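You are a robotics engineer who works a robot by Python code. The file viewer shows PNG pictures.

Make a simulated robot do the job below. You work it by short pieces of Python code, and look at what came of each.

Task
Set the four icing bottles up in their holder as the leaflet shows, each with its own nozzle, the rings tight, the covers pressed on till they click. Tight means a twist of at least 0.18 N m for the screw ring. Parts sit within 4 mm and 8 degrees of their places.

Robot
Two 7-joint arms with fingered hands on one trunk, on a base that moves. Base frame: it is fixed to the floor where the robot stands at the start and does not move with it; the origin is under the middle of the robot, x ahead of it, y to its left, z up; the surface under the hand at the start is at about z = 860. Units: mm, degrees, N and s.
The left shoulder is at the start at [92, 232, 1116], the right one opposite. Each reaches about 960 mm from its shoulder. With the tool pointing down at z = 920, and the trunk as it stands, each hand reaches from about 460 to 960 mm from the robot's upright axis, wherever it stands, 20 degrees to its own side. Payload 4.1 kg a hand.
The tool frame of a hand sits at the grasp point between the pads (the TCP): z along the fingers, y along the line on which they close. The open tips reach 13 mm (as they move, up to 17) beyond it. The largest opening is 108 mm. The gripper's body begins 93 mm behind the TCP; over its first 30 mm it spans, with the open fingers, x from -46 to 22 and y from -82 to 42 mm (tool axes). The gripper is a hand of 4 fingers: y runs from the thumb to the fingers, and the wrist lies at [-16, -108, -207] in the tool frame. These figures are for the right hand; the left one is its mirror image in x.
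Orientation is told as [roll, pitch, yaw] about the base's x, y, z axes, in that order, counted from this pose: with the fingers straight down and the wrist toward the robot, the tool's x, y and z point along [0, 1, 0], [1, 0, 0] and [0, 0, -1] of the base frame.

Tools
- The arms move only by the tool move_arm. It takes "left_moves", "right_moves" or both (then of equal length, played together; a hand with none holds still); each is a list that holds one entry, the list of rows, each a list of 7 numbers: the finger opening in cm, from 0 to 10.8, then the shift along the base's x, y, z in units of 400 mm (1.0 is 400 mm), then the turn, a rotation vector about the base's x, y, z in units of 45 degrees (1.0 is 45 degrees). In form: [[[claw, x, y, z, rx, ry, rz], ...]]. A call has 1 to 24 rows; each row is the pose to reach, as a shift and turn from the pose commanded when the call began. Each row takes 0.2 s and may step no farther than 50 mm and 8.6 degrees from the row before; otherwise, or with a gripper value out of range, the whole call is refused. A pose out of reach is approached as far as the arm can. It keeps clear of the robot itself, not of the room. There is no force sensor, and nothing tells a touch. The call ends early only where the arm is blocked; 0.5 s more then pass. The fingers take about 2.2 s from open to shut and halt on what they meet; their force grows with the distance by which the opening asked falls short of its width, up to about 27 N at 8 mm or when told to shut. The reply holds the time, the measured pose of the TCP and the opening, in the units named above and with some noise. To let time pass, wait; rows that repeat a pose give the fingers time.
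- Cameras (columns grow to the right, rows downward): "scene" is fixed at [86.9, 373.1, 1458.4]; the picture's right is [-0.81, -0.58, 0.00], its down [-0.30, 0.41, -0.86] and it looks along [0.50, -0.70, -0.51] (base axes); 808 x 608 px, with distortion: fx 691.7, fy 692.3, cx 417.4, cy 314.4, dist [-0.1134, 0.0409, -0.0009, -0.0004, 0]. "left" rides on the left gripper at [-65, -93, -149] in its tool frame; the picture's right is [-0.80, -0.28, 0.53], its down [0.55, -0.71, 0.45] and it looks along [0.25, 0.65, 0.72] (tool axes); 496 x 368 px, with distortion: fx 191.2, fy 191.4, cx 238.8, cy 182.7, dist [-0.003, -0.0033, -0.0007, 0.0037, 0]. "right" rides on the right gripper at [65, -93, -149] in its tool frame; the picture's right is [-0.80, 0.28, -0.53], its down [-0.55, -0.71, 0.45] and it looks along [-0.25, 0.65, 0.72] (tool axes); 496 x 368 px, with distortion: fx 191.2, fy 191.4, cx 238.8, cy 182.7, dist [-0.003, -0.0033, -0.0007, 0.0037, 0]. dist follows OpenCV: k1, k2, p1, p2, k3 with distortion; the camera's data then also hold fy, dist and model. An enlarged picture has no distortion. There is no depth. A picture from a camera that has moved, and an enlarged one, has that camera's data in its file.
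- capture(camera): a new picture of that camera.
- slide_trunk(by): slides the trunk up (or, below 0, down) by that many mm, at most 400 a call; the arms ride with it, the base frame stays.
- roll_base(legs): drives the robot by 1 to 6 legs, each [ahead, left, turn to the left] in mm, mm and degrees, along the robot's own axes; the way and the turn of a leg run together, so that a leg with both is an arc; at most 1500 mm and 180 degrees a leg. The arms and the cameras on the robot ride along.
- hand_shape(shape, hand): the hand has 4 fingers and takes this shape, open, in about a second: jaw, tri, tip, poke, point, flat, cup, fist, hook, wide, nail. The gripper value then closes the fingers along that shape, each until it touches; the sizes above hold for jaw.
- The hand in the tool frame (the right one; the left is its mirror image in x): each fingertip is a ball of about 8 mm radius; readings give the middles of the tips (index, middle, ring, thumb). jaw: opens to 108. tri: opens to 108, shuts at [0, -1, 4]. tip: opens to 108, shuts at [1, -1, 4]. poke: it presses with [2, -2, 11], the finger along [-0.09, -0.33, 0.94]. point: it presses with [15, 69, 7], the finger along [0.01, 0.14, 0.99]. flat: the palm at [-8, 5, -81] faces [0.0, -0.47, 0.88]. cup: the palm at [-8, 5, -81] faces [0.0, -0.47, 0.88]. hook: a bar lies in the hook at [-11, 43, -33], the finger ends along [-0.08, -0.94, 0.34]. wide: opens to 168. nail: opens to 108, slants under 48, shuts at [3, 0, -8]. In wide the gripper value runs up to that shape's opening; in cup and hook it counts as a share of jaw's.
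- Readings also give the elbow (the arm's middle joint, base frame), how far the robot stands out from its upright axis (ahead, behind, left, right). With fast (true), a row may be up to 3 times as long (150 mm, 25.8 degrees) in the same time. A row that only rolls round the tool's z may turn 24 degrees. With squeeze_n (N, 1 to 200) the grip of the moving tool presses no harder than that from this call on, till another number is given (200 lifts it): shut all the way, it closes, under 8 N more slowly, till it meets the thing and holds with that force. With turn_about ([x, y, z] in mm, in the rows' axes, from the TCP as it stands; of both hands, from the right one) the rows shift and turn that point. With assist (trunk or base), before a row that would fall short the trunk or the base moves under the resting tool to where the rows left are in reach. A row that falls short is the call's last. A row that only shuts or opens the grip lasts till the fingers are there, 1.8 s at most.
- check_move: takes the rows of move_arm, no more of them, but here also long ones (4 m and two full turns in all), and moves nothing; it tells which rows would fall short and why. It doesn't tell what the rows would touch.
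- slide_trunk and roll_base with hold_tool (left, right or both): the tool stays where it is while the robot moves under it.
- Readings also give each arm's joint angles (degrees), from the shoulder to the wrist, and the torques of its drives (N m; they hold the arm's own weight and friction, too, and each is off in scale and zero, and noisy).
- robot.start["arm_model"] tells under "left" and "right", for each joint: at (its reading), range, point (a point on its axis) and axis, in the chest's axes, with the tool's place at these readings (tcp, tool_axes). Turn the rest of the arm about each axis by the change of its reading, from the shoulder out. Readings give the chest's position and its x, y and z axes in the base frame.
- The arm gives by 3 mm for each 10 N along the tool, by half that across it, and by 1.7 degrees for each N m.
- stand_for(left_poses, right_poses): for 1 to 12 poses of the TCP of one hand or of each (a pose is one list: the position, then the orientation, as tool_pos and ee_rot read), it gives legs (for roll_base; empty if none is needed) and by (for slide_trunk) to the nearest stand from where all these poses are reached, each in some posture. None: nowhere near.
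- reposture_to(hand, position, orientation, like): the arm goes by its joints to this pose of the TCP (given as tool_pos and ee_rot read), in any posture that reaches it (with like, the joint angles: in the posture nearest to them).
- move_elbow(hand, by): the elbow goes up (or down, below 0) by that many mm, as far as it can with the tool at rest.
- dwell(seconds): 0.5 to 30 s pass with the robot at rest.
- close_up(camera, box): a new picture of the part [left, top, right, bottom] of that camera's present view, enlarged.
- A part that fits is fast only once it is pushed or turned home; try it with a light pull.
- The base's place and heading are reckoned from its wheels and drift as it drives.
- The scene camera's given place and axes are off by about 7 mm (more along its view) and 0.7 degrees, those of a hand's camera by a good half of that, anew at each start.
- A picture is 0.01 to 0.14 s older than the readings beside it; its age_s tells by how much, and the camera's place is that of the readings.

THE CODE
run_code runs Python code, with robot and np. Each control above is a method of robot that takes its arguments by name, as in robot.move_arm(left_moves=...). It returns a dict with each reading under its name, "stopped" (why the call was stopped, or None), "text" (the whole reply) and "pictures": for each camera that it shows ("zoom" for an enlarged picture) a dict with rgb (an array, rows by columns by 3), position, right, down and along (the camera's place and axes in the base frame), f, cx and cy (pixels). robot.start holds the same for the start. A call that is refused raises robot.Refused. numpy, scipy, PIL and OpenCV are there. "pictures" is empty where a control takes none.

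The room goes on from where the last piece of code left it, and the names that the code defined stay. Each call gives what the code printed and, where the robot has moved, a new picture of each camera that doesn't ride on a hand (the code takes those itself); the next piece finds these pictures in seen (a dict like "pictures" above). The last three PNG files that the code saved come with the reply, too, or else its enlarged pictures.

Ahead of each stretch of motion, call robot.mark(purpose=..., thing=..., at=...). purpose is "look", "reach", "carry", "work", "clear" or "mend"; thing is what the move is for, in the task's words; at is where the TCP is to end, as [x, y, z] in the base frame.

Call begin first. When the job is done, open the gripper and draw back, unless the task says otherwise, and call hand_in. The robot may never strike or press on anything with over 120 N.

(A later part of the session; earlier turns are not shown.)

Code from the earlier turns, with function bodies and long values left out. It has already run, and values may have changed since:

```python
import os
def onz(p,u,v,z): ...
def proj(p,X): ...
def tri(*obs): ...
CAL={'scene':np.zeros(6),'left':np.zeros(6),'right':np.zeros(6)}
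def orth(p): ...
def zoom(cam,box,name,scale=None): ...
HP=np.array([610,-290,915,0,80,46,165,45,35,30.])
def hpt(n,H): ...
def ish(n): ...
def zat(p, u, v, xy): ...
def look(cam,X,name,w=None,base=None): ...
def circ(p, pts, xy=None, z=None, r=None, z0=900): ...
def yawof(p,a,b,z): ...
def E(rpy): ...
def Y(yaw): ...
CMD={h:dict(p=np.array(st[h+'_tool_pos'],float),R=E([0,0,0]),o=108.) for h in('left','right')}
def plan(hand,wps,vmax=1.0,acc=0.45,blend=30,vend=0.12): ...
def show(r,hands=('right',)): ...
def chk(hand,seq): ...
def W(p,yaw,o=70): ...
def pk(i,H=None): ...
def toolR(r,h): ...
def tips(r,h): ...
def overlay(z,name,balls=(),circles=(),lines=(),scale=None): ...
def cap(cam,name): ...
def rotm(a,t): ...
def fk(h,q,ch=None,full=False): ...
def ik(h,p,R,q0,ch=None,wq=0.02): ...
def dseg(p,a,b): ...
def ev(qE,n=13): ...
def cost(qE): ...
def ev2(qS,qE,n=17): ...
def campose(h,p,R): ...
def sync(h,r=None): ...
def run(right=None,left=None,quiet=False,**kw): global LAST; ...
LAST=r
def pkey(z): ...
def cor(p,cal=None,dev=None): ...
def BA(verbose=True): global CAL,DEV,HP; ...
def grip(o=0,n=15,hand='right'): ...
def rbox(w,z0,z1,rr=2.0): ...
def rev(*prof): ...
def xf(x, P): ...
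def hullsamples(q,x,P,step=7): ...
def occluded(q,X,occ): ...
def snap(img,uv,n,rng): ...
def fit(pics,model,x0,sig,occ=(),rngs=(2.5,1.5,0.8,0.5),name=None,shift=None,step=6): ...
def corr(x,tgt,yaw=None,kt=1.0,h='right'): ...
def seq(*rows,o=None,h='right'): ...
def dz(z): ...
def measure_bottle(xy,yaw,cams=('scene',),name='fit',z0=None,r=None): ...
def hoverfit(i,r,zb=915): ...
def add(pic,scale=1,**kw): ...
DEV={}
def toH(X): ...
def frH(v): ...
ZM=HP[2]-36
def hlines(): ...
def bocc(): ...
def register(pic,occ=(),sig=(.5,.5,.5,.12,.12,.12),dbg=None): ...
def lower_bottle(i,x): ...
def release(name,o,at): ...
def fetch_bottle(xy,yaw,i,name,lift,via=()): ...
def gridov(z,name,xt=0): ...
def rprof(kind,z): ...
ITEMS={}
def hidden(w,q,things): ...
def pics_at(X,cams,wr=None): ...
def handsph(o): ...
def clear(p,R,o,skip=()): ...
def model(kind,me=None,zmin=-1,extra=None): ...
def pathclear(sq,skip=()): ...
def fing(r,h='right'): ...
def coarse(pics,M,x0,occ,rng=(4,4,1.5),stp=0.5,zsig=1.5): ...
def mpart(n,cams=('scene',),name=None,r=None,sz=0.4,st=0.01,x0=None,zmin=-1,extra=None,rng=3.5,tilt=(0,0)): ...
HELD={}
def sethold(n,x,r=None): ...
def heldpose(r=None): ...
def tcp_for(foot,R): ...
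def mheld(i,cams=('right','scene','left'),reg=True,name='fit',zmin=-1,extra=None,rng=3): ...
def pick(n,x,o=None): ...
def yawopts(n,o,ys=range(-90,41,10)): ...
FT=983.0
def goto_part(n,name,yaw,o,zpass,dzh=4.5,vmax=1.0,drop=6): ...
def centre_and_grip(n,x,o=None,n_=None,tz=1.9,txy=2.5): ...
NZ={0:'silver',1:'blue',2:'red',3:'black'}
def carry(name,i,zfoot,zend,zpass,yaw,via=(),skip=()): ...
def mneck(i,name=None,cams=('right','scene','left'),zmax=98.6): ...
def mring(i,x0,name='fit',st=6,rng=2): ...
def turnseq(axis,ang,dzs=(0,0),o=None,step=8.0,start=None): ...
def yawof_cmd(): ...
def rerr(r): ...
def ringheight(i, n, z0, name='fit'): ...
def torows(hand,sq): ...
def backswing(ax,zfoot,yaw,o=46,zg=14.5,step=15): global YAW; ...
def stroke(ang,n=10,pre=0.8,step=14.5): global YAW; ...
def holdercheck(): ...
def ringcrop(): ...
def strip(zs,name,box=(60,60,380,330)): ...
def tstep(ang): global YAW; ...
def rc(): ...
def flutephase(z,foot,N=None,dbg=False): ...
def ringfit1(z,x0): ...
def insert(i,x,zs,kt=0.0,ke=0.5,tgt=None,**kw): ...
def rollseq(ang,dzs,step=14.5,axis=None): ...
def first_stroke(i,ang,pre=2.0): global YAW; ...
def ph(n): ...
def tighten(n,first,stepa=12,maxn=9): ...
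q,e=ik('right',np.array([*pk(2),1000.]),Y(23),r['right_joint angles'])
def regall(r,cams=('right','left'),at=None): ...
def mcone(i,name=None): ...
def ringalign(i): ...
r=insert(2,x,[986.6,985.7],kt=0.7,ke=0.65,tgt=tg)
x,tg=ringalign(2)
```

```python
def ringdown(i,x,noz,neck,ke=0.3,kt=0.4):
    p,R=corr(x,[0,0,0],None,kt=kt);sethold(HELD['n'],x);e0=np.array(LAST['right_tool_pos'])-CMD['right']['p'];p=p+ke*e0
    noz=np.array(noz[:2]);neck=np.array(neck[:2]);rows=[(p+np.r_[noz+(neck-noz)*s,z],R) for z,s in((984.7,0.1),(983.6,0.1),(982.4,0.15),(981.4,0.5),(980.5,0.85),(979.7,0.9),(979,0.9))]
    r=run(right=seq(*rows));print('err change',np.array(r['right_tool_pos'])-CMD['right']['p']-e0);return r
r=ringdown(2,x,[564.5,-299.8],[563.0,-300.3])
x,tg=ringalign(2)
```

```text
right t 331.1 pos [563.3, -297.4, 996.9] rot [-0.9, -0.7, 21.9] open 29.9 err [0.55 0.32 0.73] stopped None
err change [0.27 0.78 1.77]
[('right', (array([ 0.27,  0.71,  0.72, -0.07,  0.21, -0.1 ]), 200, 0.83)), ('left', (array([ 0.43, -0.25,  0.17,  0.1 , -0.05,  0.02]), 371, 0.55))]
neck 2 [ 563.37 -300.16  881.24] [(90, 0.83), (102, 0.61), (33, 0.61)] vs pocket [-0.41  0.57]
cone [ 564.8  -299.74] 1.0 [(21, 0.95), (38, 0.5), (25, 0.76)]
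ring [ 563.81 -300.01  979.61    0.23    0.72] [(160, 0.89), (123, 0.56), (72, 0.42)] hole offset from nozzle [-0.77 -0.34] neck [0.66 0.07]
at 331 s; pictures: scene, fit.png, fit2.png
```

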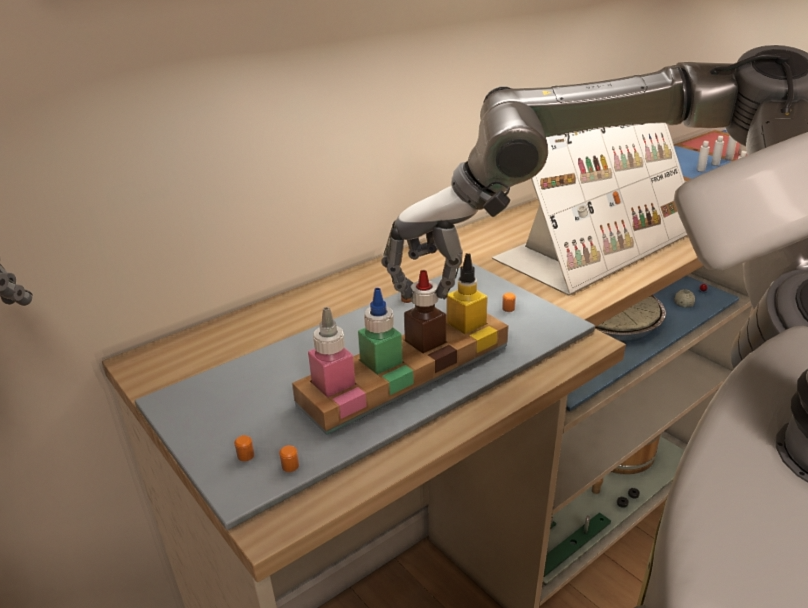

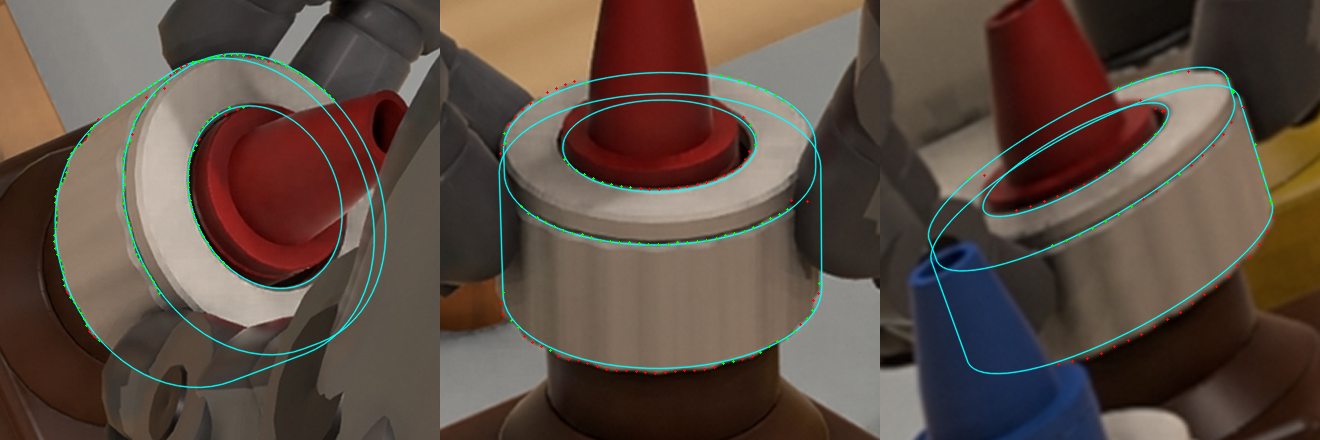

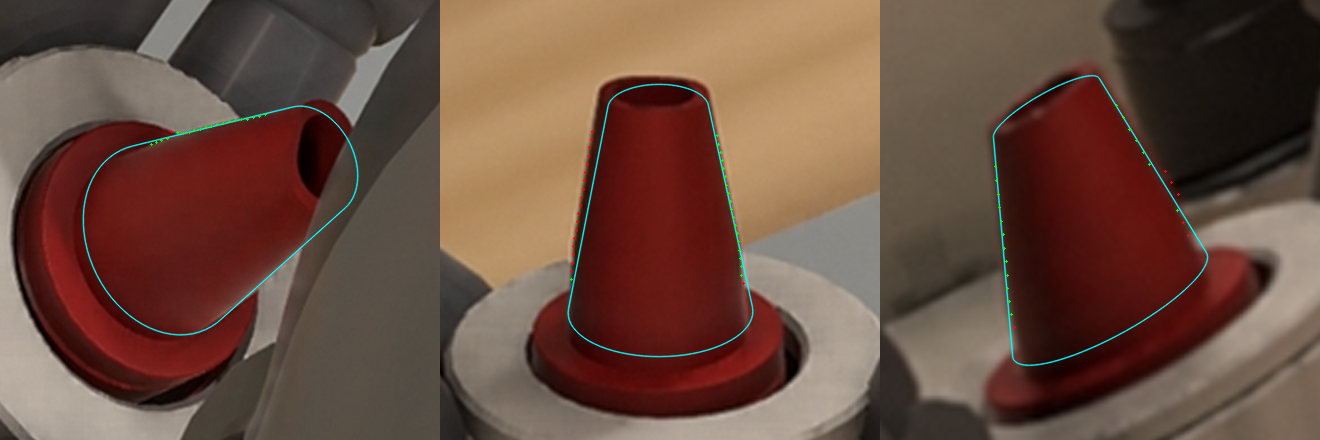

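```python
YAW=21.9;ax=np.array([563.5,-300.3]);ITEMS['b2']=('neck',np.array([563.7,-300.1,881.3]))
r=first_stroke(2,-320,pre=2.3)
r=backswing(ax,975.7,22)
print(regall(r,('left',)));x,xn=ringheight(2,'ring1',975.8)
```

```text
right t 336.4 pos [560.7, -300.0, 992.2] rot [-1.1, -0.9, 62.0] open 29.8 err [-0.74 -1.11  0.4 ] stopped None
yaw -298.1 [115.4, 89.1, -125.7, 103.0, -35.7, 42.7, 121.8] [15.55, -3.83, 9.87, -4.13, 1.33, -0.53, 0.3] rot err [ 0.   -0.04 -0.01]
right t 343.1 pos [563.0, -301.4, 990.9] rot [0.0, 0.2, 22.0] open 46.5 err [-0.5 -1.1  0.7] stopped None
[108.7, 92.1, -106.4, 111.2, -81.6, 44.0, -162.5]
[('left', (array([ 0.38, -0.28,  0.2 ,  0.1 , -0.04,  0.02]), 371, 0.51))]
neck 2 [ 563.58 -299.74  881.34] [(97, 0.66), (31, 0.68)] vs pocket [-0.19  0.99]
ring [ 563.66 -299.74  975.56    0.34    0.45] [(202, 0.73), (95, 0.58)] height over bottle foot 94.22
at 343 s; pictures: scene, fit.png
```

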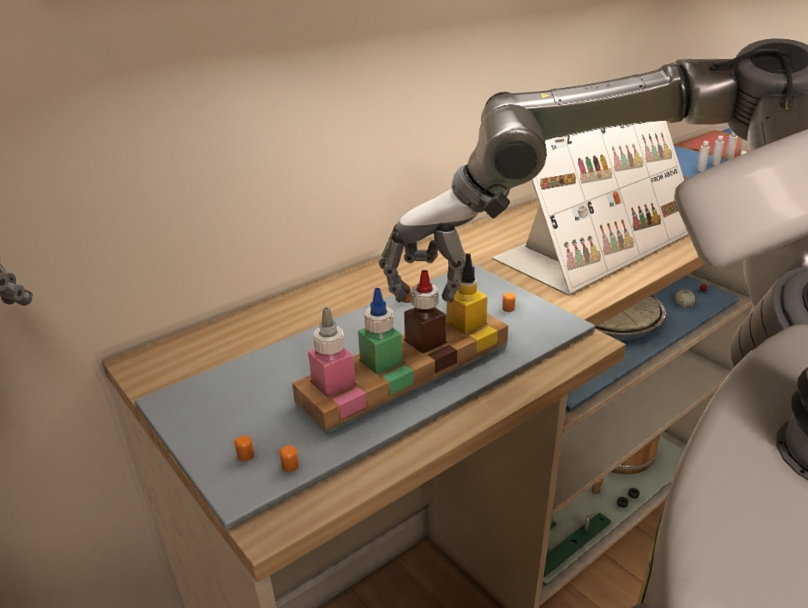

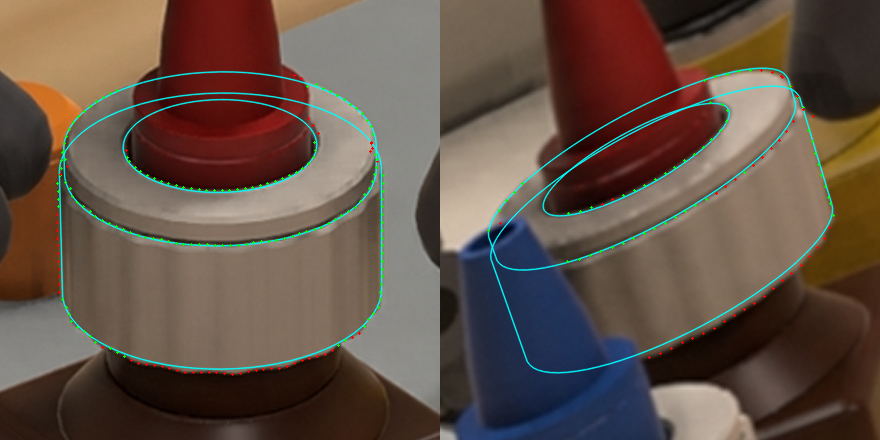

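```python
def tstep(ang,step=7.5):
    global YAW
    c=CMD['right']
    if abs(ang)>40: sq=rollseq(ang,(-0.1,ang/360*3),step=12)
    else:
        n=int(np.ceil(abs(ang)/step));sq=[(c['p']+dz(ang/360*3*(k+1)/n),Y(ang*(k+1)/n)*c['R'],c['o']) for k in range(n)]
    r=run(right=sq,quiet=True);YAW+=ang;return r
def tighten(n,first,stepa=13,maxn=6):
    r=grip(0,40);p0,xy,q_=ph(n);base=0.5*(r['right_joint torques'][6]+0.26);print('start J7',r['right_joint torques'][6]);lag=0
    for k in range(maxn):
        a=first if k==0 else stepa
        r=tstep(-a);p1,xy,q_=ph(n);slip=(p1-(p0-a)+3)%18-3;p0=p1;lag+=slip
        t1=(r['right_joint torques'][6]-base)/0.795;t2=rerr(r)[2]/1.7
        print('yaw %.0f'%YAW,'ring at',xy,'lag %.1f'%lag,'q',q_,'torque by wrist %.2f, by twist %.2f'%(t1,t2),'err',np.array(r['right_tool_pos'])-CMD['right']['p'])
        if t1>0.3 and t2>0.22 and lag>2.5: break
    holdercheck();return r
for k in range(2):
    zf=x[2];r=stroke(-320,n=11)
    r=backswing(ax,zf-2.67,22)
    regall(r,('left',));x,xn=ringheight(2,'ring1',zf-2.67)
assert 969.7<x[2]<970.6
r=tighten('ring1',134)
look('scene',[*ax,975],'s1',w=90);
```

```text
right t 344.6 pos [563.7, -300.6, 990.1] rot [0.2, 0.2, 21.9] open 30.8 err [ 0.2 -0.3 -0.1] stopped None
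[[9.9, 20.8, 4.0], [-10.0, 22.6, 4.8], [-27.1, -6.5, -64.9], [-2.1, -25.6, 2.5]]
right t 349.9 pos [564.2, -300.4, 988.0] rot [0.3, -0.2, 61.8] open 30.2 err [ 0.7  -0.1   1.27] stopped None
yaw -298 [112.5, 88.4, -123.1, 101.8, -36.2, 43.9, 122.7] [16.59, -2.99, 10.03, -4.22, 1.6, -0.43, 0.24] rot err [ 0.32  0.17 -0.2 ] [[9.9, 20.8, 4.0], [-9.1, 20.6, 4.0], [-26.5, -4.9, -70.7], [-2.1, -25.6, 2.5]]
right t 356.4 pos [563.5, -300.5, 987.1] rot [0.0, -0.1, 21.9] open 45.7 err [ 0.   -0.2  -0.29] stopped None
[108.7, 92.1, -107.0, 111.4, -82.1, 43.3, -161.9]
neck 2 [ 563.43 -299.74  881.36] [(89, 0.71), (31, 0.58)] vs pocket [-0.35  0.98]
ring [ 563.45 -299.74  972.96    0.34    0.38] [(202, 0.8), (94, 0.55)] height over bottle foot 91.6
right t 357.5 pos [563.8, -300.3, 987.2] rot [-0.1, 0.0, 21.9] open 30.9 err [ 0.3   0.   -0.19] stopped None
[[10.7, 21.8, 5.5], [-9.6, 22.0, 4.2], [-27.1, -7.1, -60.7], [-2.6, -25.8, 3.5]]
right t 362.8 pos [565.1, -300.9, 983.8] rot [0.2, -0.3, 61.8] open 30.1 err [ 1.6  -0.6  -0.13] stopped None
yaw -298 [112.0, 88.4, -122.8, 101.9, -36.3, 43.7, 122.5] [15.67, -3.53, 9.33, -2.95, 1.43, -0.12, 0.25] rot err [ 0.36  0.04 -0.2 ] [[9.9, 21.7, 4.0], [-9.9, 21.9, 4.2], [-26.4, -3.8, -70.6], [-1.7, -25.2, 3.2]]
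right t 369.5 pos [563.6, -301.0, 984.3] rot [0.1, 0.1, 21.8] open 46.5 err [ 0.1  -0.7  -0.49] stopped None
[107.8, 92.0, -106.1, 111.3, -82.3, 43.6, -161.8]
neck 2 [ 563.94 -300.31  881.45] [(77, 0.55), (27, 0.59)] vs pocket [0.16 0.42]
ring [ 563.89 -300.26  970.07    0.05    0.27] [(200, 0.7), (89, 0.47)] height over bottle foot 88.62
right t 370.8 pos [566.1, -300.4, 985.8] rot [0.0, 0.2, 21.9] open 31.3 err [ 2.6  -0.1   1.01] stopped None
start J7 0.21
yaw -112 ring at [ 563.65 -299.84] lag 2.4 q 0.013 torque by wrist 0.06, by twist -0.06 err [-1.   -1.5  -0.18]
yaw -125 ring at [ 564.23 -300.08] lag 3.4 q 0.015 torque by wrist 0.13, by twist 0.18 err [-0.7  -1.3  -0.07]
yaw -138 ring at [ 564.3  -299.78] lag 5.4 q 0.012 torque by wrist 0.27, by twist 0.24 err [-0.9  -1.2   0.14]
yaw -151 ring at [ 563.11 -300.06] lag 10.5 q 0.012 torque by wrist 0.31, by twist 0.29 err [-0.6  -1.4   0.25]
holder shift at both ends [array([0.41, 0.12]), array([0.3 , 0.07])] (380, 0.94)
at 377 s; pictures: scene, fit.png, s1.png
```

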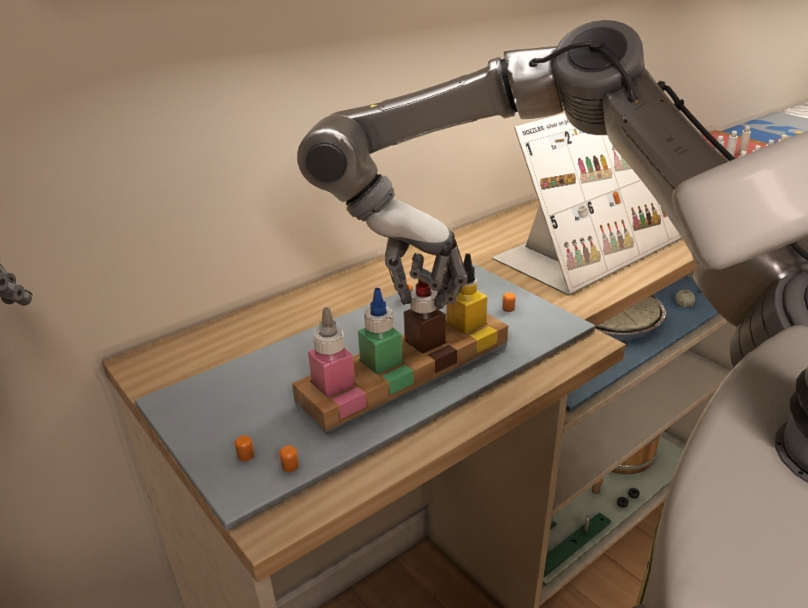

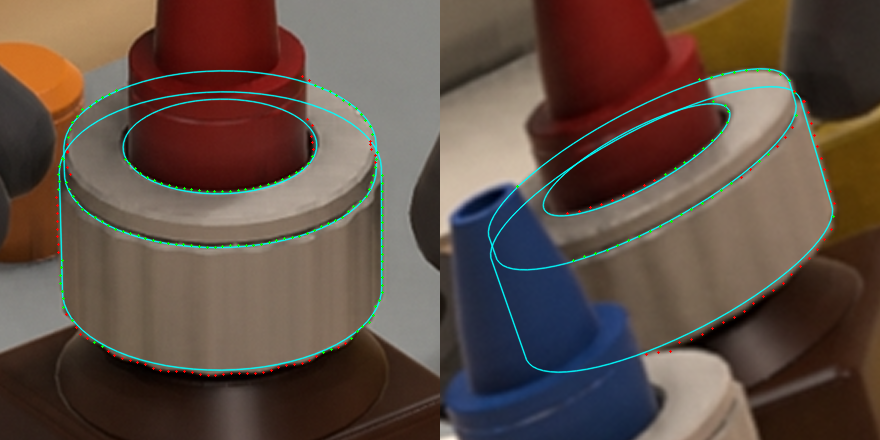

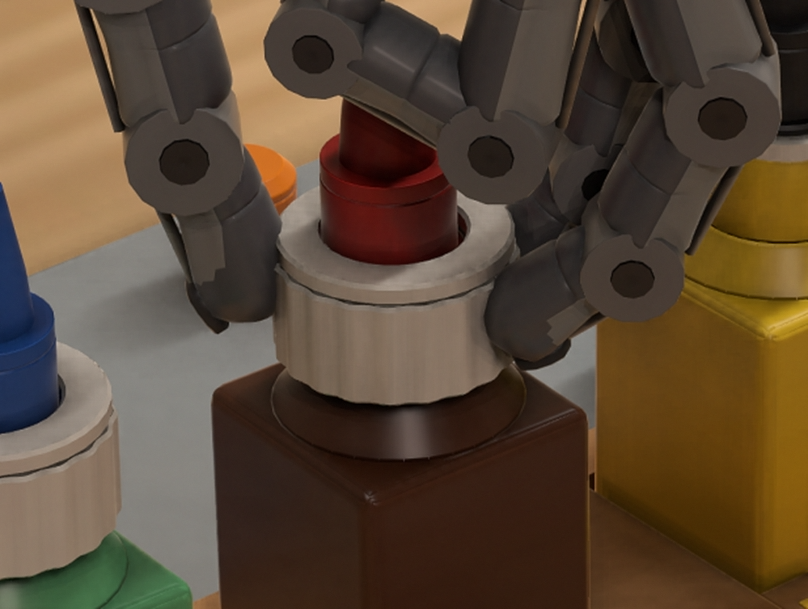

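```python
print(ph('ring1'))
release('screw ring',45,[563,-300,1050]);print(ph('ring1'))
ITEMS['ring1']=('ring',np.array([563.6,-300.1,969.2]));ITEMS['red']=('nozzle',np.array([563.6,-300.1,FT]))
print(yawopts('ring4',52,range(-5,31,5)))
for y in(5,10,15): print(y,ik('right',np.array([601,-453,889.]),Y(y),[105,100,-100,100,-85,40,-160])[0].round())
for y in(10,15,20): print(y,ik('right',np.array([*pk(3),990.]),Y(y),[105,100,-100,100,-85,40,-160])[0].round())
```

```text
(13.5, array([ 563.11, -300.06]), 0.012)
(15.8, array([ 563. , -300.2]), 0.009)
[(-5, 7.5, 'black'), (0, 14.1, 'black'), (5, 20.4, 'holder'), (10, 23.5, 'cv3'), (15, 23.1, 'cv4'), (20, 21.1, 'cv4'), (25, 19.6, 'cv4'), (30, 18.6, 'cv4')]
5 [  91.   95. -108.   96.  -84.   33. -165.]
10 [  49.   92.  -54.   95.  -88.   45. -172.]
15 [  53.   93.  -60.   97.  -89.   43. -172.]
10 [ 104.  101. -102.  112.  -86.   48. -157.]
15 [ 103.  101. -102.  110.  -81.   46. -166.]
20 [  44.   96.  -33.  107.  -84.   59. -172.]
at 379 s; pictures: scene, 1063_zoom.png, 1065_zoom.png
```

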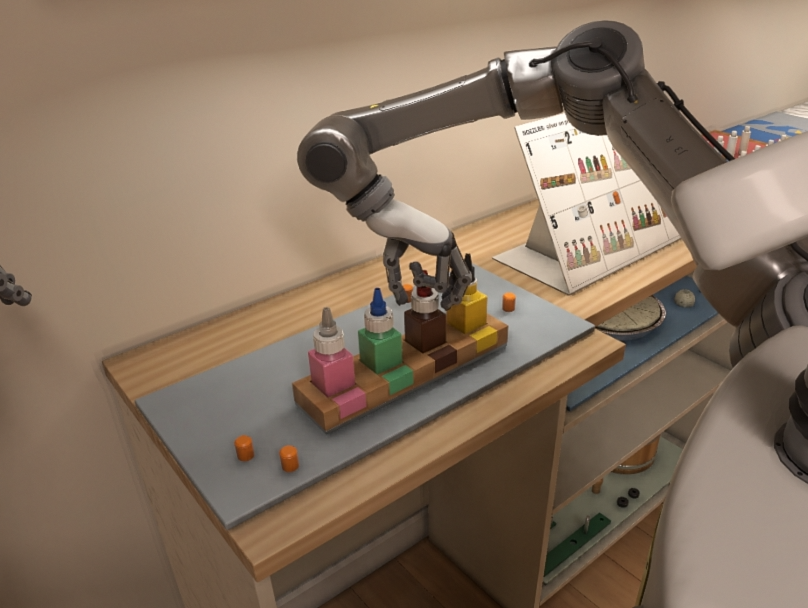

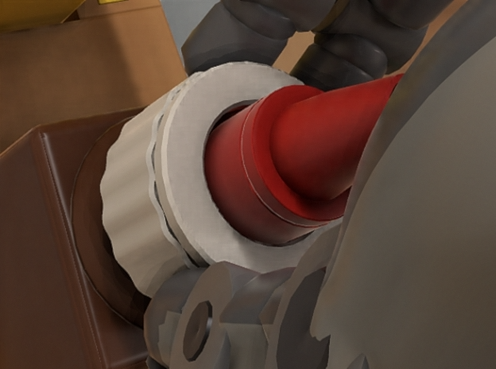

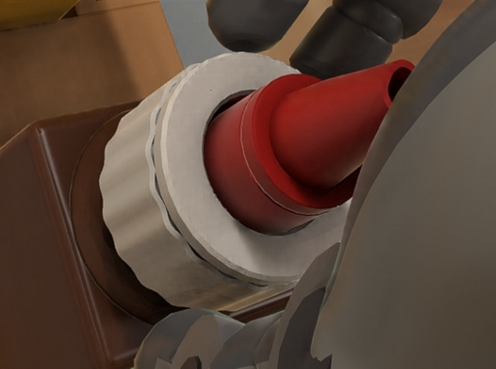

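```python
x=goto_part('ring4','screw ring',2,52,1052)
r=pick('ring4',x,o=48)
assert r['right_opening']>25
r=carry('screw ring',3,988.8,969,1040,13,skip=('black',));YAW=13
x,tg=ringalign(3)
```

```text
clear ((16.9, 'red'), 0) (17.7, 'black')
right t 385.8 pos [601.1, -452.7, 894.2] rot [0.0, 0.0, 1.9] open 51.9 err [0.49 0.13 0.19] stopped None
[102.2, 94.3, -118.9, 98.2, -86.7, 31.9, -157.7]
ring4 [ 601.39 -453.14  874.21] [(281, 0.64)] moved [ 0.37 -0.03 -0.  ]
right t 386.6 pos [602.2, -453.1, 889.7] rot [0.0, 0.1, 1.9] open 48.0 err [ 1.39 -0.2   0.23] stopped None
left over [-1.22  0.24 -0.19]
right t 387.9 pos [602.0, -453.6, 889.6] rot [-0.1, 0.1, 1.9] open 31.5 err [ 1.19 -0.7   0.13] stopped None
[[8.5, 21.6, 4.0], [-8.6, 23.2, 4.2], [-27.2, -7.5, -61.6], [-1.8, -24.9, 3.7]]
clear ((9.0, 'cp3'), 9)
right t 390.6 pos [544.5, -376.6, 1003.6] rot [0.2, 0.1, 13.0] open 29.6 err [ 1.24 -0.33 -0.59] stopped None
[114.5, 101.4, -112.3, 110.4, -81.2, 47.6, -163.8] 29.6
[('right', (array([ 0.33,  0.32,  0.03,  0.01,  0.16, -0.18]), 222, 0.83)), ('left', (array([ 0.42, -0.24,  0.14,  0.1 , -0.05,  0.02]), 371, 0.47))]
neck 3 [ 541.68 -375.47  880.96] [(120, 0.69), (104, 0.86), (27, 0.41)] vs pocket [-0.43  0.19]
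cone [ 542.53 -376.46] 1.01 [(18, 0.83), (24, 0.92), (15, 0.93)]
ring [ 544.65 -378.76  988.12    3.33    3.41] [(117, 0.9), (77, 0.34), (43, 0.28)] hole offset from nozzle [ 3.13 -3.28] neck [ 3.98 -4.28]
at 391 s; pictures: scene, fit.png, fit2.png
```

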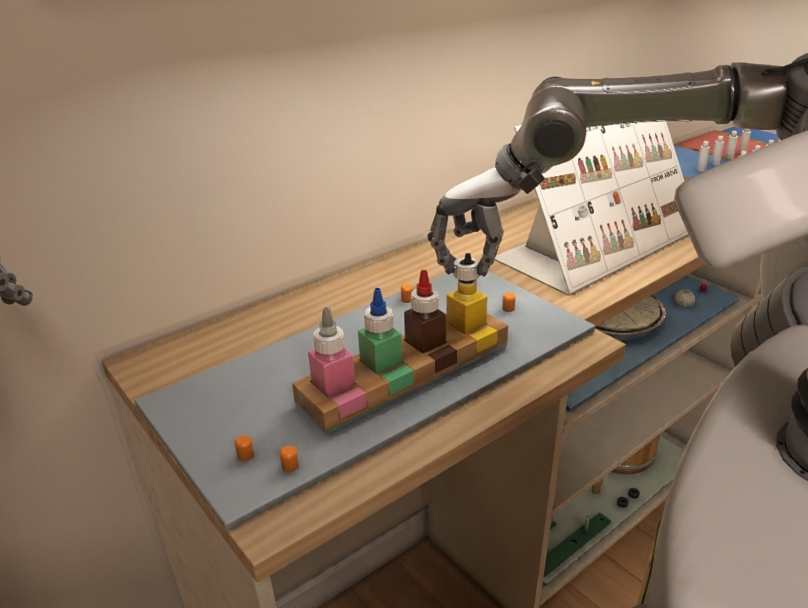

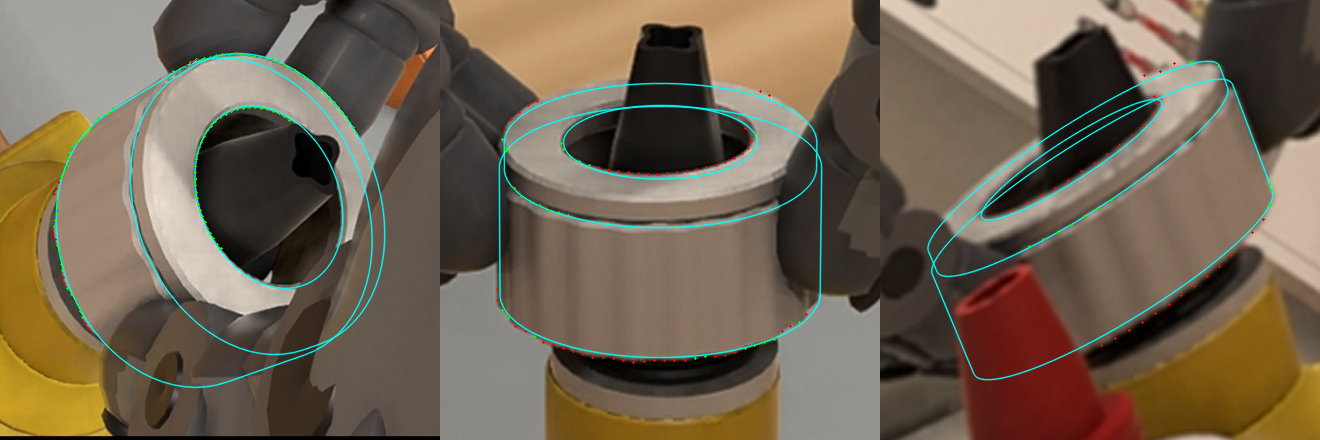

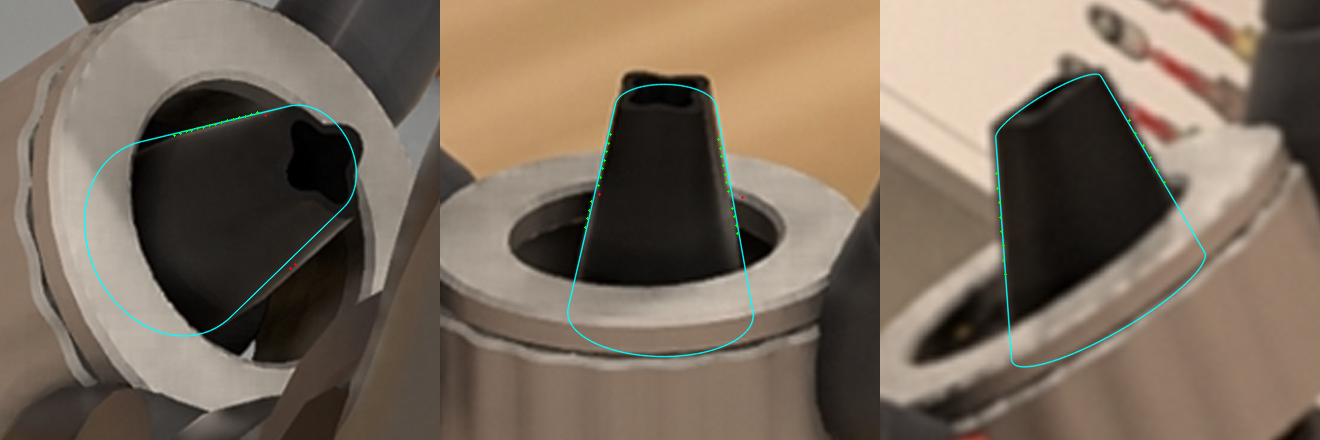

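```python
x0=x.copy();x0[:2]+=[0.4,-0.4]
r=insert(3,x0,[988.3,987.3],kt=0.3,ke=0.65,tgt=tg)
HELD['ax']=np.array([0,0,-1.])
x,tg=ringalign(3)
```

```text
right t 391.5 pos [542.1, -373.4, 1003.4] rot [-1.2, -1.0, 12.9] open 29.1 err [ 1.13 -0.24  0.5 ] stopped None
err change [-0.1   0.09  1.09] torques [11.76, -5.68, 10.05, -3.81, 1.09, -0.64, 0.31]
[('right', (array([ 0.46, -0.65, -0.22,  0.12,  0.25, -0.1 ]), 222, 0.64)), ('left', (array([ 0.5 , -0.32,  0.12,  0.11, -0.05,  0.02]), 371, 0.5))]
neck 3 [ 541.34 -375.28  880.99] [(108, 0.68), (104, 0.66), (27, 0.41)] vs pocket [-0.77  0.37]
cone [ 542.68 -376.82] 0.97 [(19, 0.84), (26, 0.96), (17, 0.53)]
ring [ 541.48 -375.87  986.85    2.44    2.14] [(124, 0.77), (109, 0.34), (61, 0.34)] hole offset from nozzle [-0.57  0.23] neck [ 0.77 -1.31]
at 392 s; pictures: scene, fit.png, fit2.png
```

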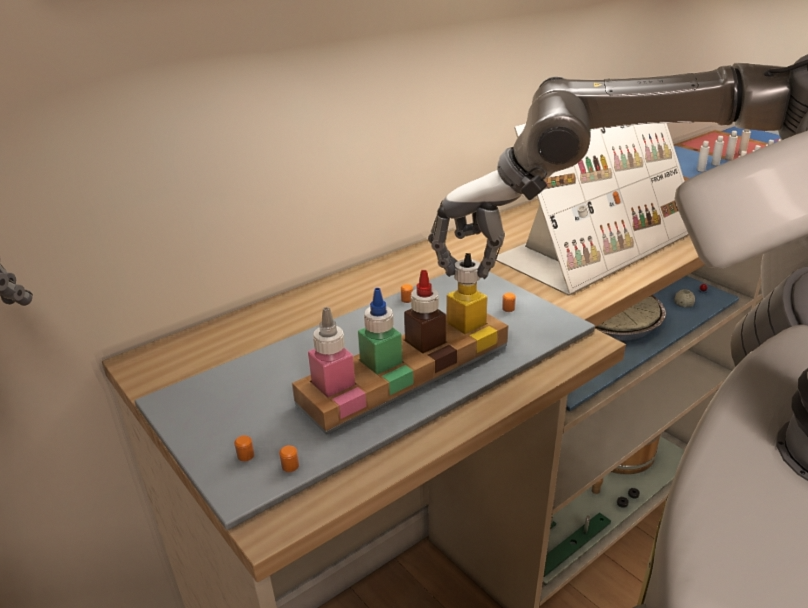

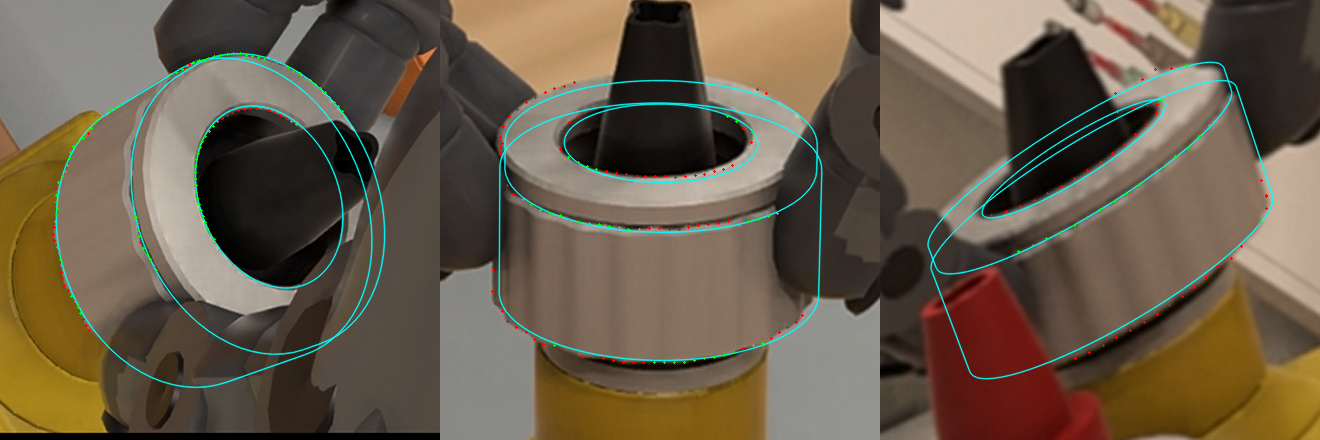

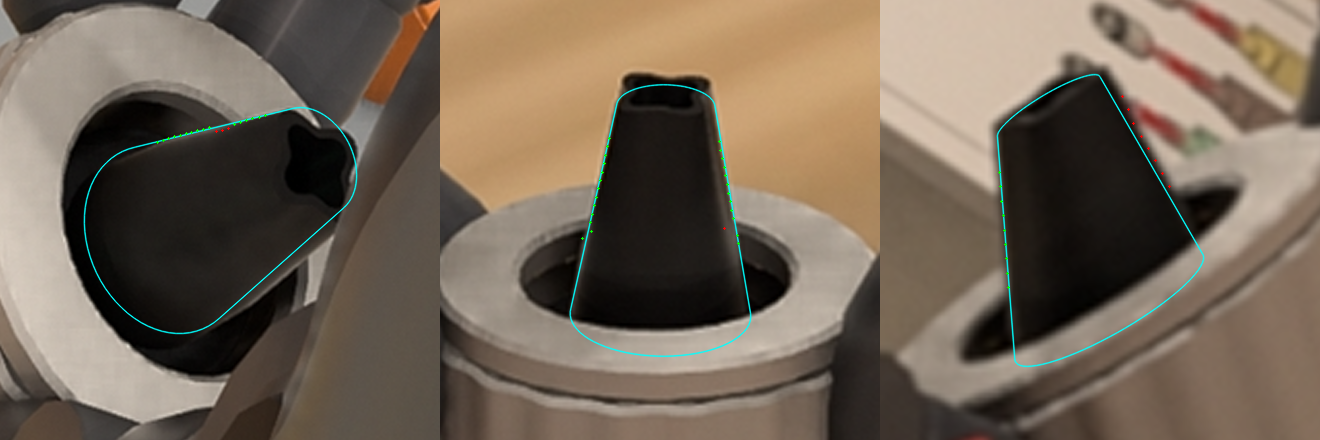

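```python
r=insert(3,x,[986.8,986.0],kt=1.0,ke=0.6,tgt=[542.3,-376.1])
x,tg=ringalign(3)
```

```text
right t 392.4 pos [543.5, -372.8, 1002.7] rot [-4.2, -2.1, 13.1] open 29.2 err [1.63 0.05 0.51] stopped None
err change [0.5  0.3  0.01] torques [11.92, -6.18, 9.96, -4.8, 1.0, -0.69, 0.24]
[('right', (array([ 0.27, -0.49,  0.46, -0.02,  0.25, -0.13]), 218, 0.82)), ('left', (array([ 0.43, -0.29,  0.18,  0.09, -0.03,  0.01]), 371, 0.54))]
neck 3 [ 541.75 -375.44  880.95] [(113, 0.73), (105, 0.89), (27, 0.37)] vs pocket [-0.37  0.22]
cone [ 542.63 -376.5 ] 0.99 [(20, 1.0), (26, 0.92), (16, 0.56)]
ring [ 543.12 -376.07  987.11   -0.57    0.4 ] [(162, 0.84), (123, 0.58), (77, 0.39)] hole offset from nozzle [0.61 0.6 ] neck [ 1.49 -0.46]
at 392 s; pictures: scene, fit.png, fit2.png
```

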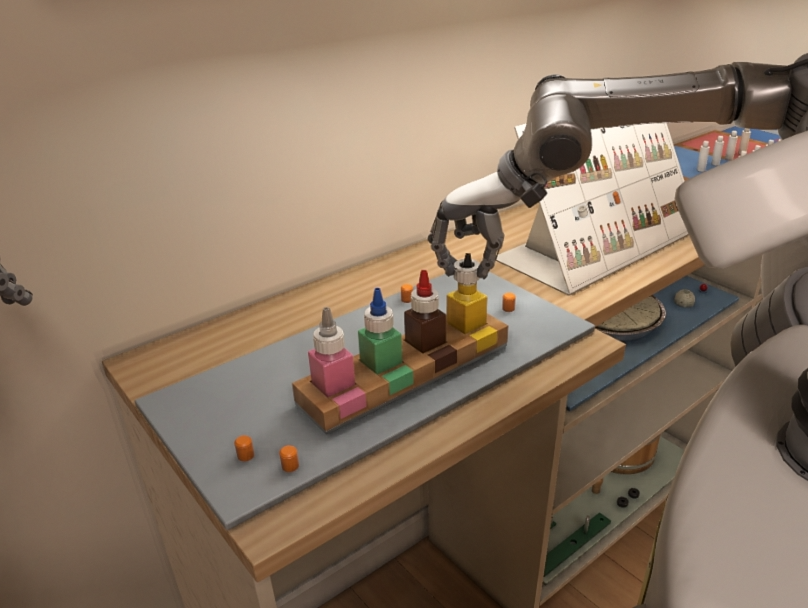

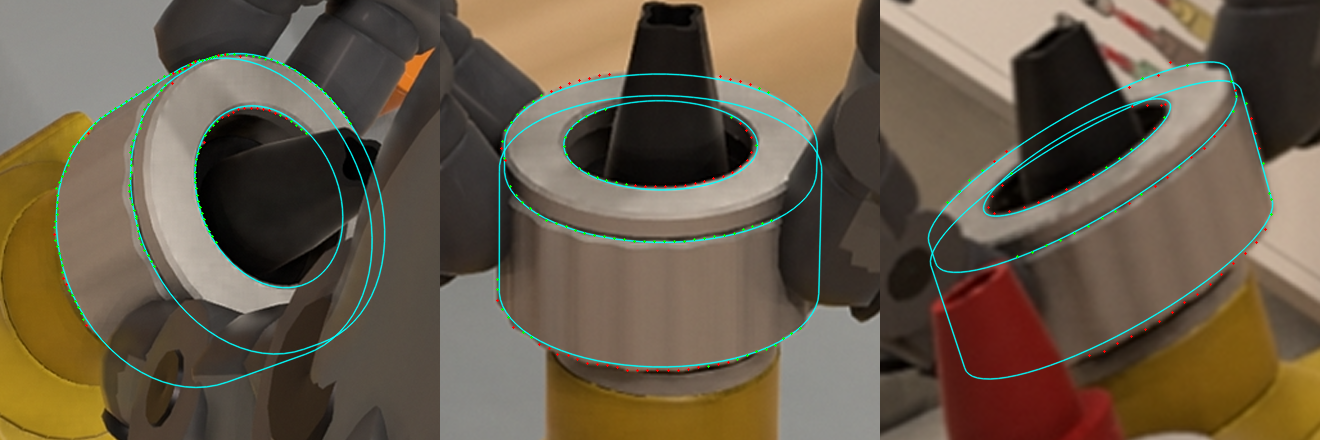

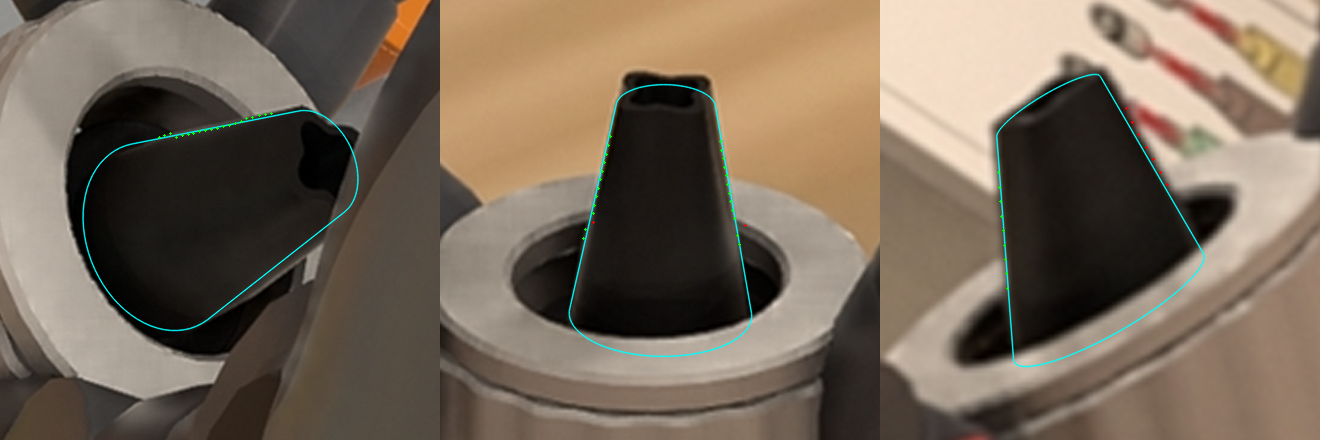

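```python
r=ringdown(3,x,[542.4,-376.4],[541.7,-375.5],ke=0.3)
x,tg=ringalign(3)
```

```text
right t 394.3 pos [541.6, -371.9, 994.1] rot [-3.9, -2.6, 13.1] open 28.5 err [ 0.64  0.52 -0.15] stopped None
err change [-1.    0.47 -0.66]
[('right', (array([ 0.2 , -0.3 ,  0.9 , -0.02,  0.27, -0.12]), 211, 0.86)), ('left', (array([ 0.43, -0.27,  0.15,  0.1 , -0.04,  0.01]), 371, 0.54))]
neck 3 [ 541.85 -374.74  880.98] [(95, 0.82), (102, 0.8), (24, 0.25)] vs pocket [-0.27  0.91]
cone [ 541.67 -373.55] 0.98 [(22, 0.95), (36, 1.0), (23, 0.48)]
ring [ 542.15 -374.8   978.66   -1.69    0.11] [(160, 0.81), (108, 0.63), (57, 0.61)] hole offset from nozzle [ 0.52 -0.74] neck [0.33 0.45]
at 394 s; pictures: scene, fit.png, fit2.png
```

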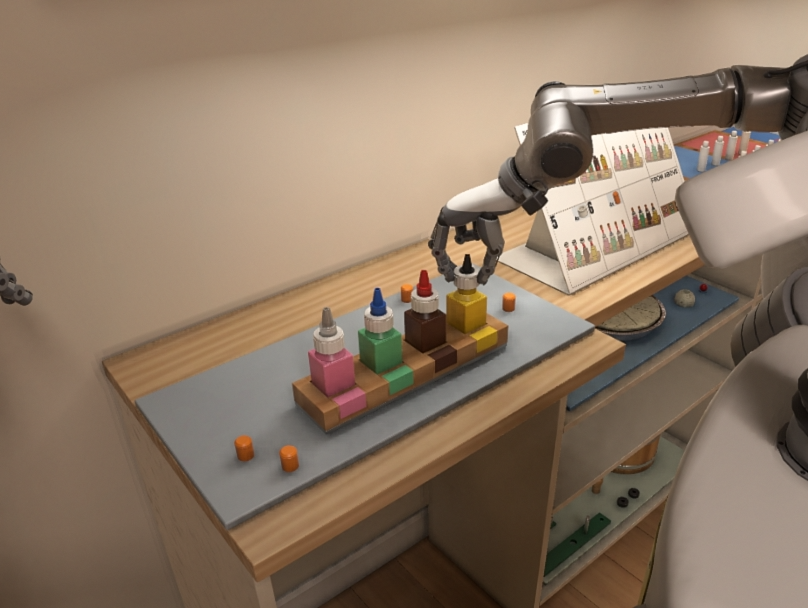

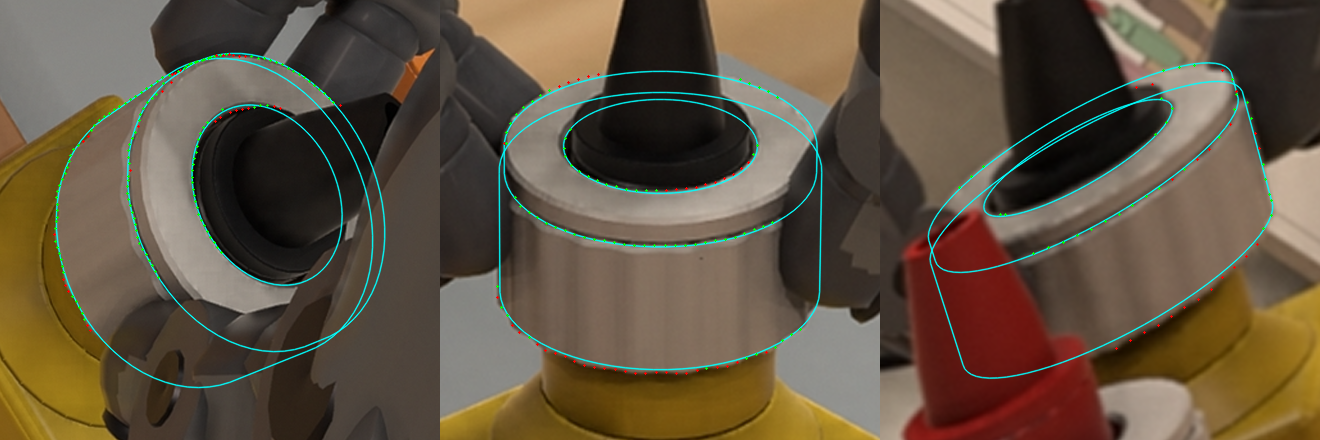

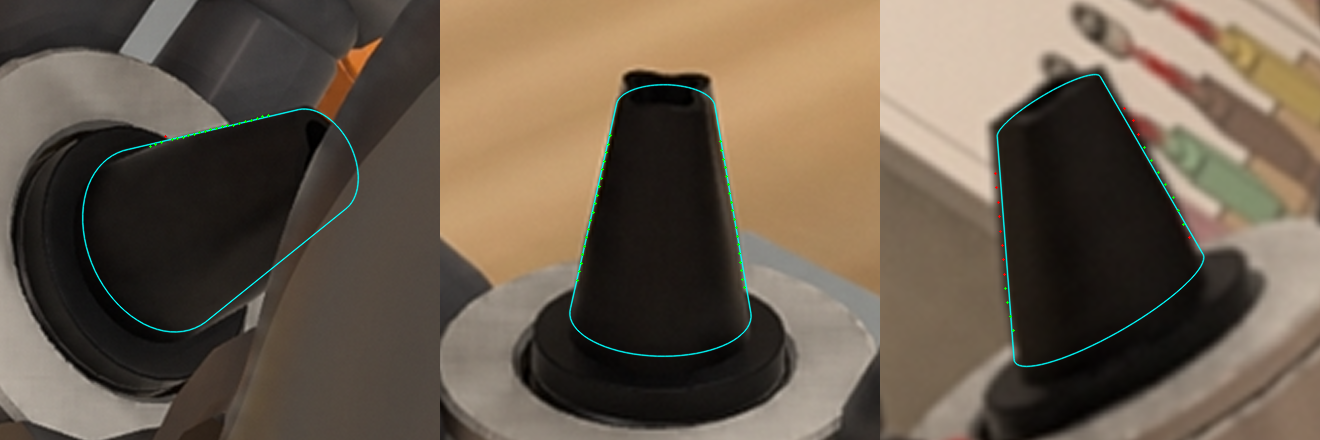

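```python
a=np.array([541.9,-375.3]);ax=np.array([541.9,-375.5]);ITEMS['b3']=('neck',np.array([*a,881.3]))
robot.mark(purpose='work',thing='screw ring',at=[541.9,-375.5,984.])
p,R=corr(x,[*a,x[2]],None,kt=0.8);st_=dict(p=p,R=R,o=0)
sq=[(p+dz(-1.2),R,0)]+turnseq(a,-318,(-1.9,-1.9-2.1),step=8.4,start=st_)
t=chk('right',sq);assert t.startswith('every'),t
q=LAST['right_joint angles']
for p_,R_,_ in sq[::4]+[sq[-1]]: q,e=ik('right',p_,R_,q)
print(q.round(),e,pathclear([(p_,R_,33) for p_,R_,_ in sq],('ring4','black','cp3','b3')))
r=run(right=sq);YAW=13.1-318;print(r['right_joint angles'],r['right_joint torques'],rerr(r))
r=backswing(ax,975.7,14)
print(regall(r,('left',)));x,xn=ringheight(3,'ring4',975.8)
```

```text
[ 117.   99. -129.  103.  -38.   43.  120.] 0.008443152652737717 ((14.3, 'red'), 38)
right t 403.3 pos [541.4, -373.8, 991.1] rot [-2.4, -2.8, 55.3] open 29.4 err [1.74 0.82 0.8 ] stopped None
[112.9, 100.1, -123.6, 103.1, -39.7, 44.8, 121.4] [13.28, -4.4, 10.2, -3.67, 1.46, -0.44, 0.23] [0.01 0.2  0.29]
right t 410.0 pos [541.9, -376.7, 989.6] rot [-0.1, 0.1, 14.0] open 47.3 err [ 0.  -1.2 -0.6] stopped None
[112.7, 101.6, -112.5, 111.3, -82.1, 45.7, -164.4]
[('left', (array([ 0.47, -0.27,  0.13,  0.1 , -0.04,  0.01]), 371, 0.52))]
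neck 3 [ 541.77 -374.43  881.37] [(91, 0.87), (23, 0.3)] vs pocket [-0.34  1.23]
ring [ 541.85 -374.43  975.7     0.23    0.25] [(193, 0.71), (82, 0.4)] height over bottle foot 94.34
at 410 s; pictures: scene, fit.png
```

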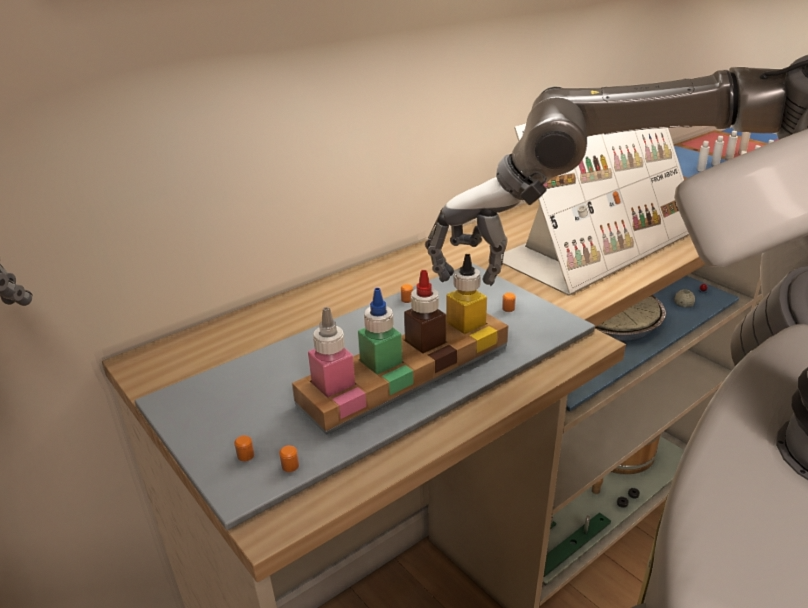

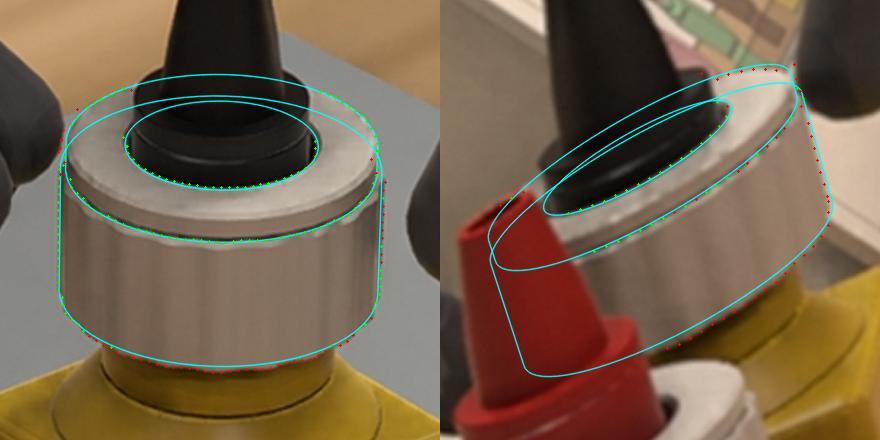

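```python
for k in range(2):
    zf=x[2];r=stroke(-320,n=11)
    r=backswing(ax,zf-2.67,14)
    regall(r,('left',));x,xn=ringheight(3,'ring4',zf-2.67)
assert 969.7<x[2]<970.7
r=tighten('ring4',146)
look('scene',[*ax,975],'s1',w=90);
```

```text
right t 411.3 pos [542.0, -376.8, 989.6] rot [0.1, 0.0, 13.9] open 33.3 err [ 0.1 -1.3 -0.6] stopped None
[[9.0, 22.8, 4.8], [-9.9, 21.3, 3.6], [-27.1, -7.8, -60.7], [-1.7, -24.7, 3.0]]
right t 416.6 pos [542.2, -375.1, 987.7] rot [0.3, -0.1, 54.3] open 31.2 err [0.3  0.4  0.97] stopped None
yaw -306 [113.4, 97.9, -124.3, 101.1, -40.2, 47.5, 124.5] [12.18, -4.62, 9.55, -2.48, 1.49, -0.19, 0.31] rot err [0.26 0.18 0.3 ] [[10.4, 22.1, 4.5], [-9.4, 19.6, 4.6], [-28.0, -3.5, -70.6], [-1.7, -24.7, 3.0]]
right t 423.1 pos [542.6, -376.2, 987.9] rot [-0.2, 0.1, 14.2] open 47.1 err [ 0.7  -0.7   0.37] stopped None
[111.8, 101.5, -111.7, 111.4, -82.5, 45.6, -164.1]
neck 3 [ 542.27 -374.17  881.47] [(85, 0.89), (21, 0.33)] vs pocket [0.16 1.49]
ring [ 542.29 -374.19  973.1     0.57    0.27] [(190, 0.76), (78, 0.33)] height over bottle foot 91.63
right t 424.4 pos [542.7, -376.1, 987.7] rot [0.1, 0.0, 13.9] open 32.0 err [ 0.8  -0.6   0.17] stopped None
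[[8.8, 22.7, 3.7], [-8.6, 23.5, 4.5], [-27.7, -7.0, -61.6], [-1.9, -25.1, 2.6]]
right t 430.4 pos [541.8, -375.5, 984.7] rot [0.2, 0.1, 54.0] open 32.2 err [-0.1   0.    0.63] stopped None
yaw -306 [114.2, 98.0, -125.9, 101.4, -39.9, 46.8, 124.1] [13.04, -4.97, 8.9, -3.13, 1.26, 0.21, 0.26] rot err [ 0.04  0.22 -0.  ] [[9.4, 22.2, 3.7], [-8.8, 22.5, 4.0], [-26.8, -4.8, -71.3], [-1.9, -25.1, 2.6]]
right t 437.0 pos [541.2, -376.6, 983.8] rot [-0.4, 0.2, 14.1] open 46.8 err [-0.7  -1.1  -1.13] stopped None
[106.8, 101.8, -106.5, 111.8, -83.4, 46.0, -163.7]
neck 3 [ 543.12 -375.24  881.16] [(76, 0.63), (19, 0.53)] vs pocket [1.   0.42]
ring [ 542.93 -375.32  969.93    0.35   -0.42] [(190, 0.61), (71, 0.42)] height over bottle foot 88.77
right t 438.5 pos [540.7, -376.9, 983.7] rot [-0.2, 0.1, 13.9] open 28.6 err [-1.2  -1.4  -1.23] stopped None
start J7 0.32
yaw -132 ring at [ 542.21 -376.98] lag 1.3 q 0.019 torque by wrist 0.15, by twist -0.06 err [ 0.8  -2.   -0.71]
yaw -145 ring at [ 541.82 -377.39] lag 3.8 q 0.012 torque by wrist 0.21, by twist 0.18 err [ 0.6 -1.9 -0.5]
yaw -158 ring at [ 540.45 -376.67] lag 7.8 q 0.009 torque by wrist 0.35, by twist 0.53 err [-0.8   0.5  -1.09]
holder shift at both ends [array([0.36, 0.19]), array([0.36, 0.08])] (380, 0.92)
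at 444 s; pictures: scene, fit.png, s1.png
```

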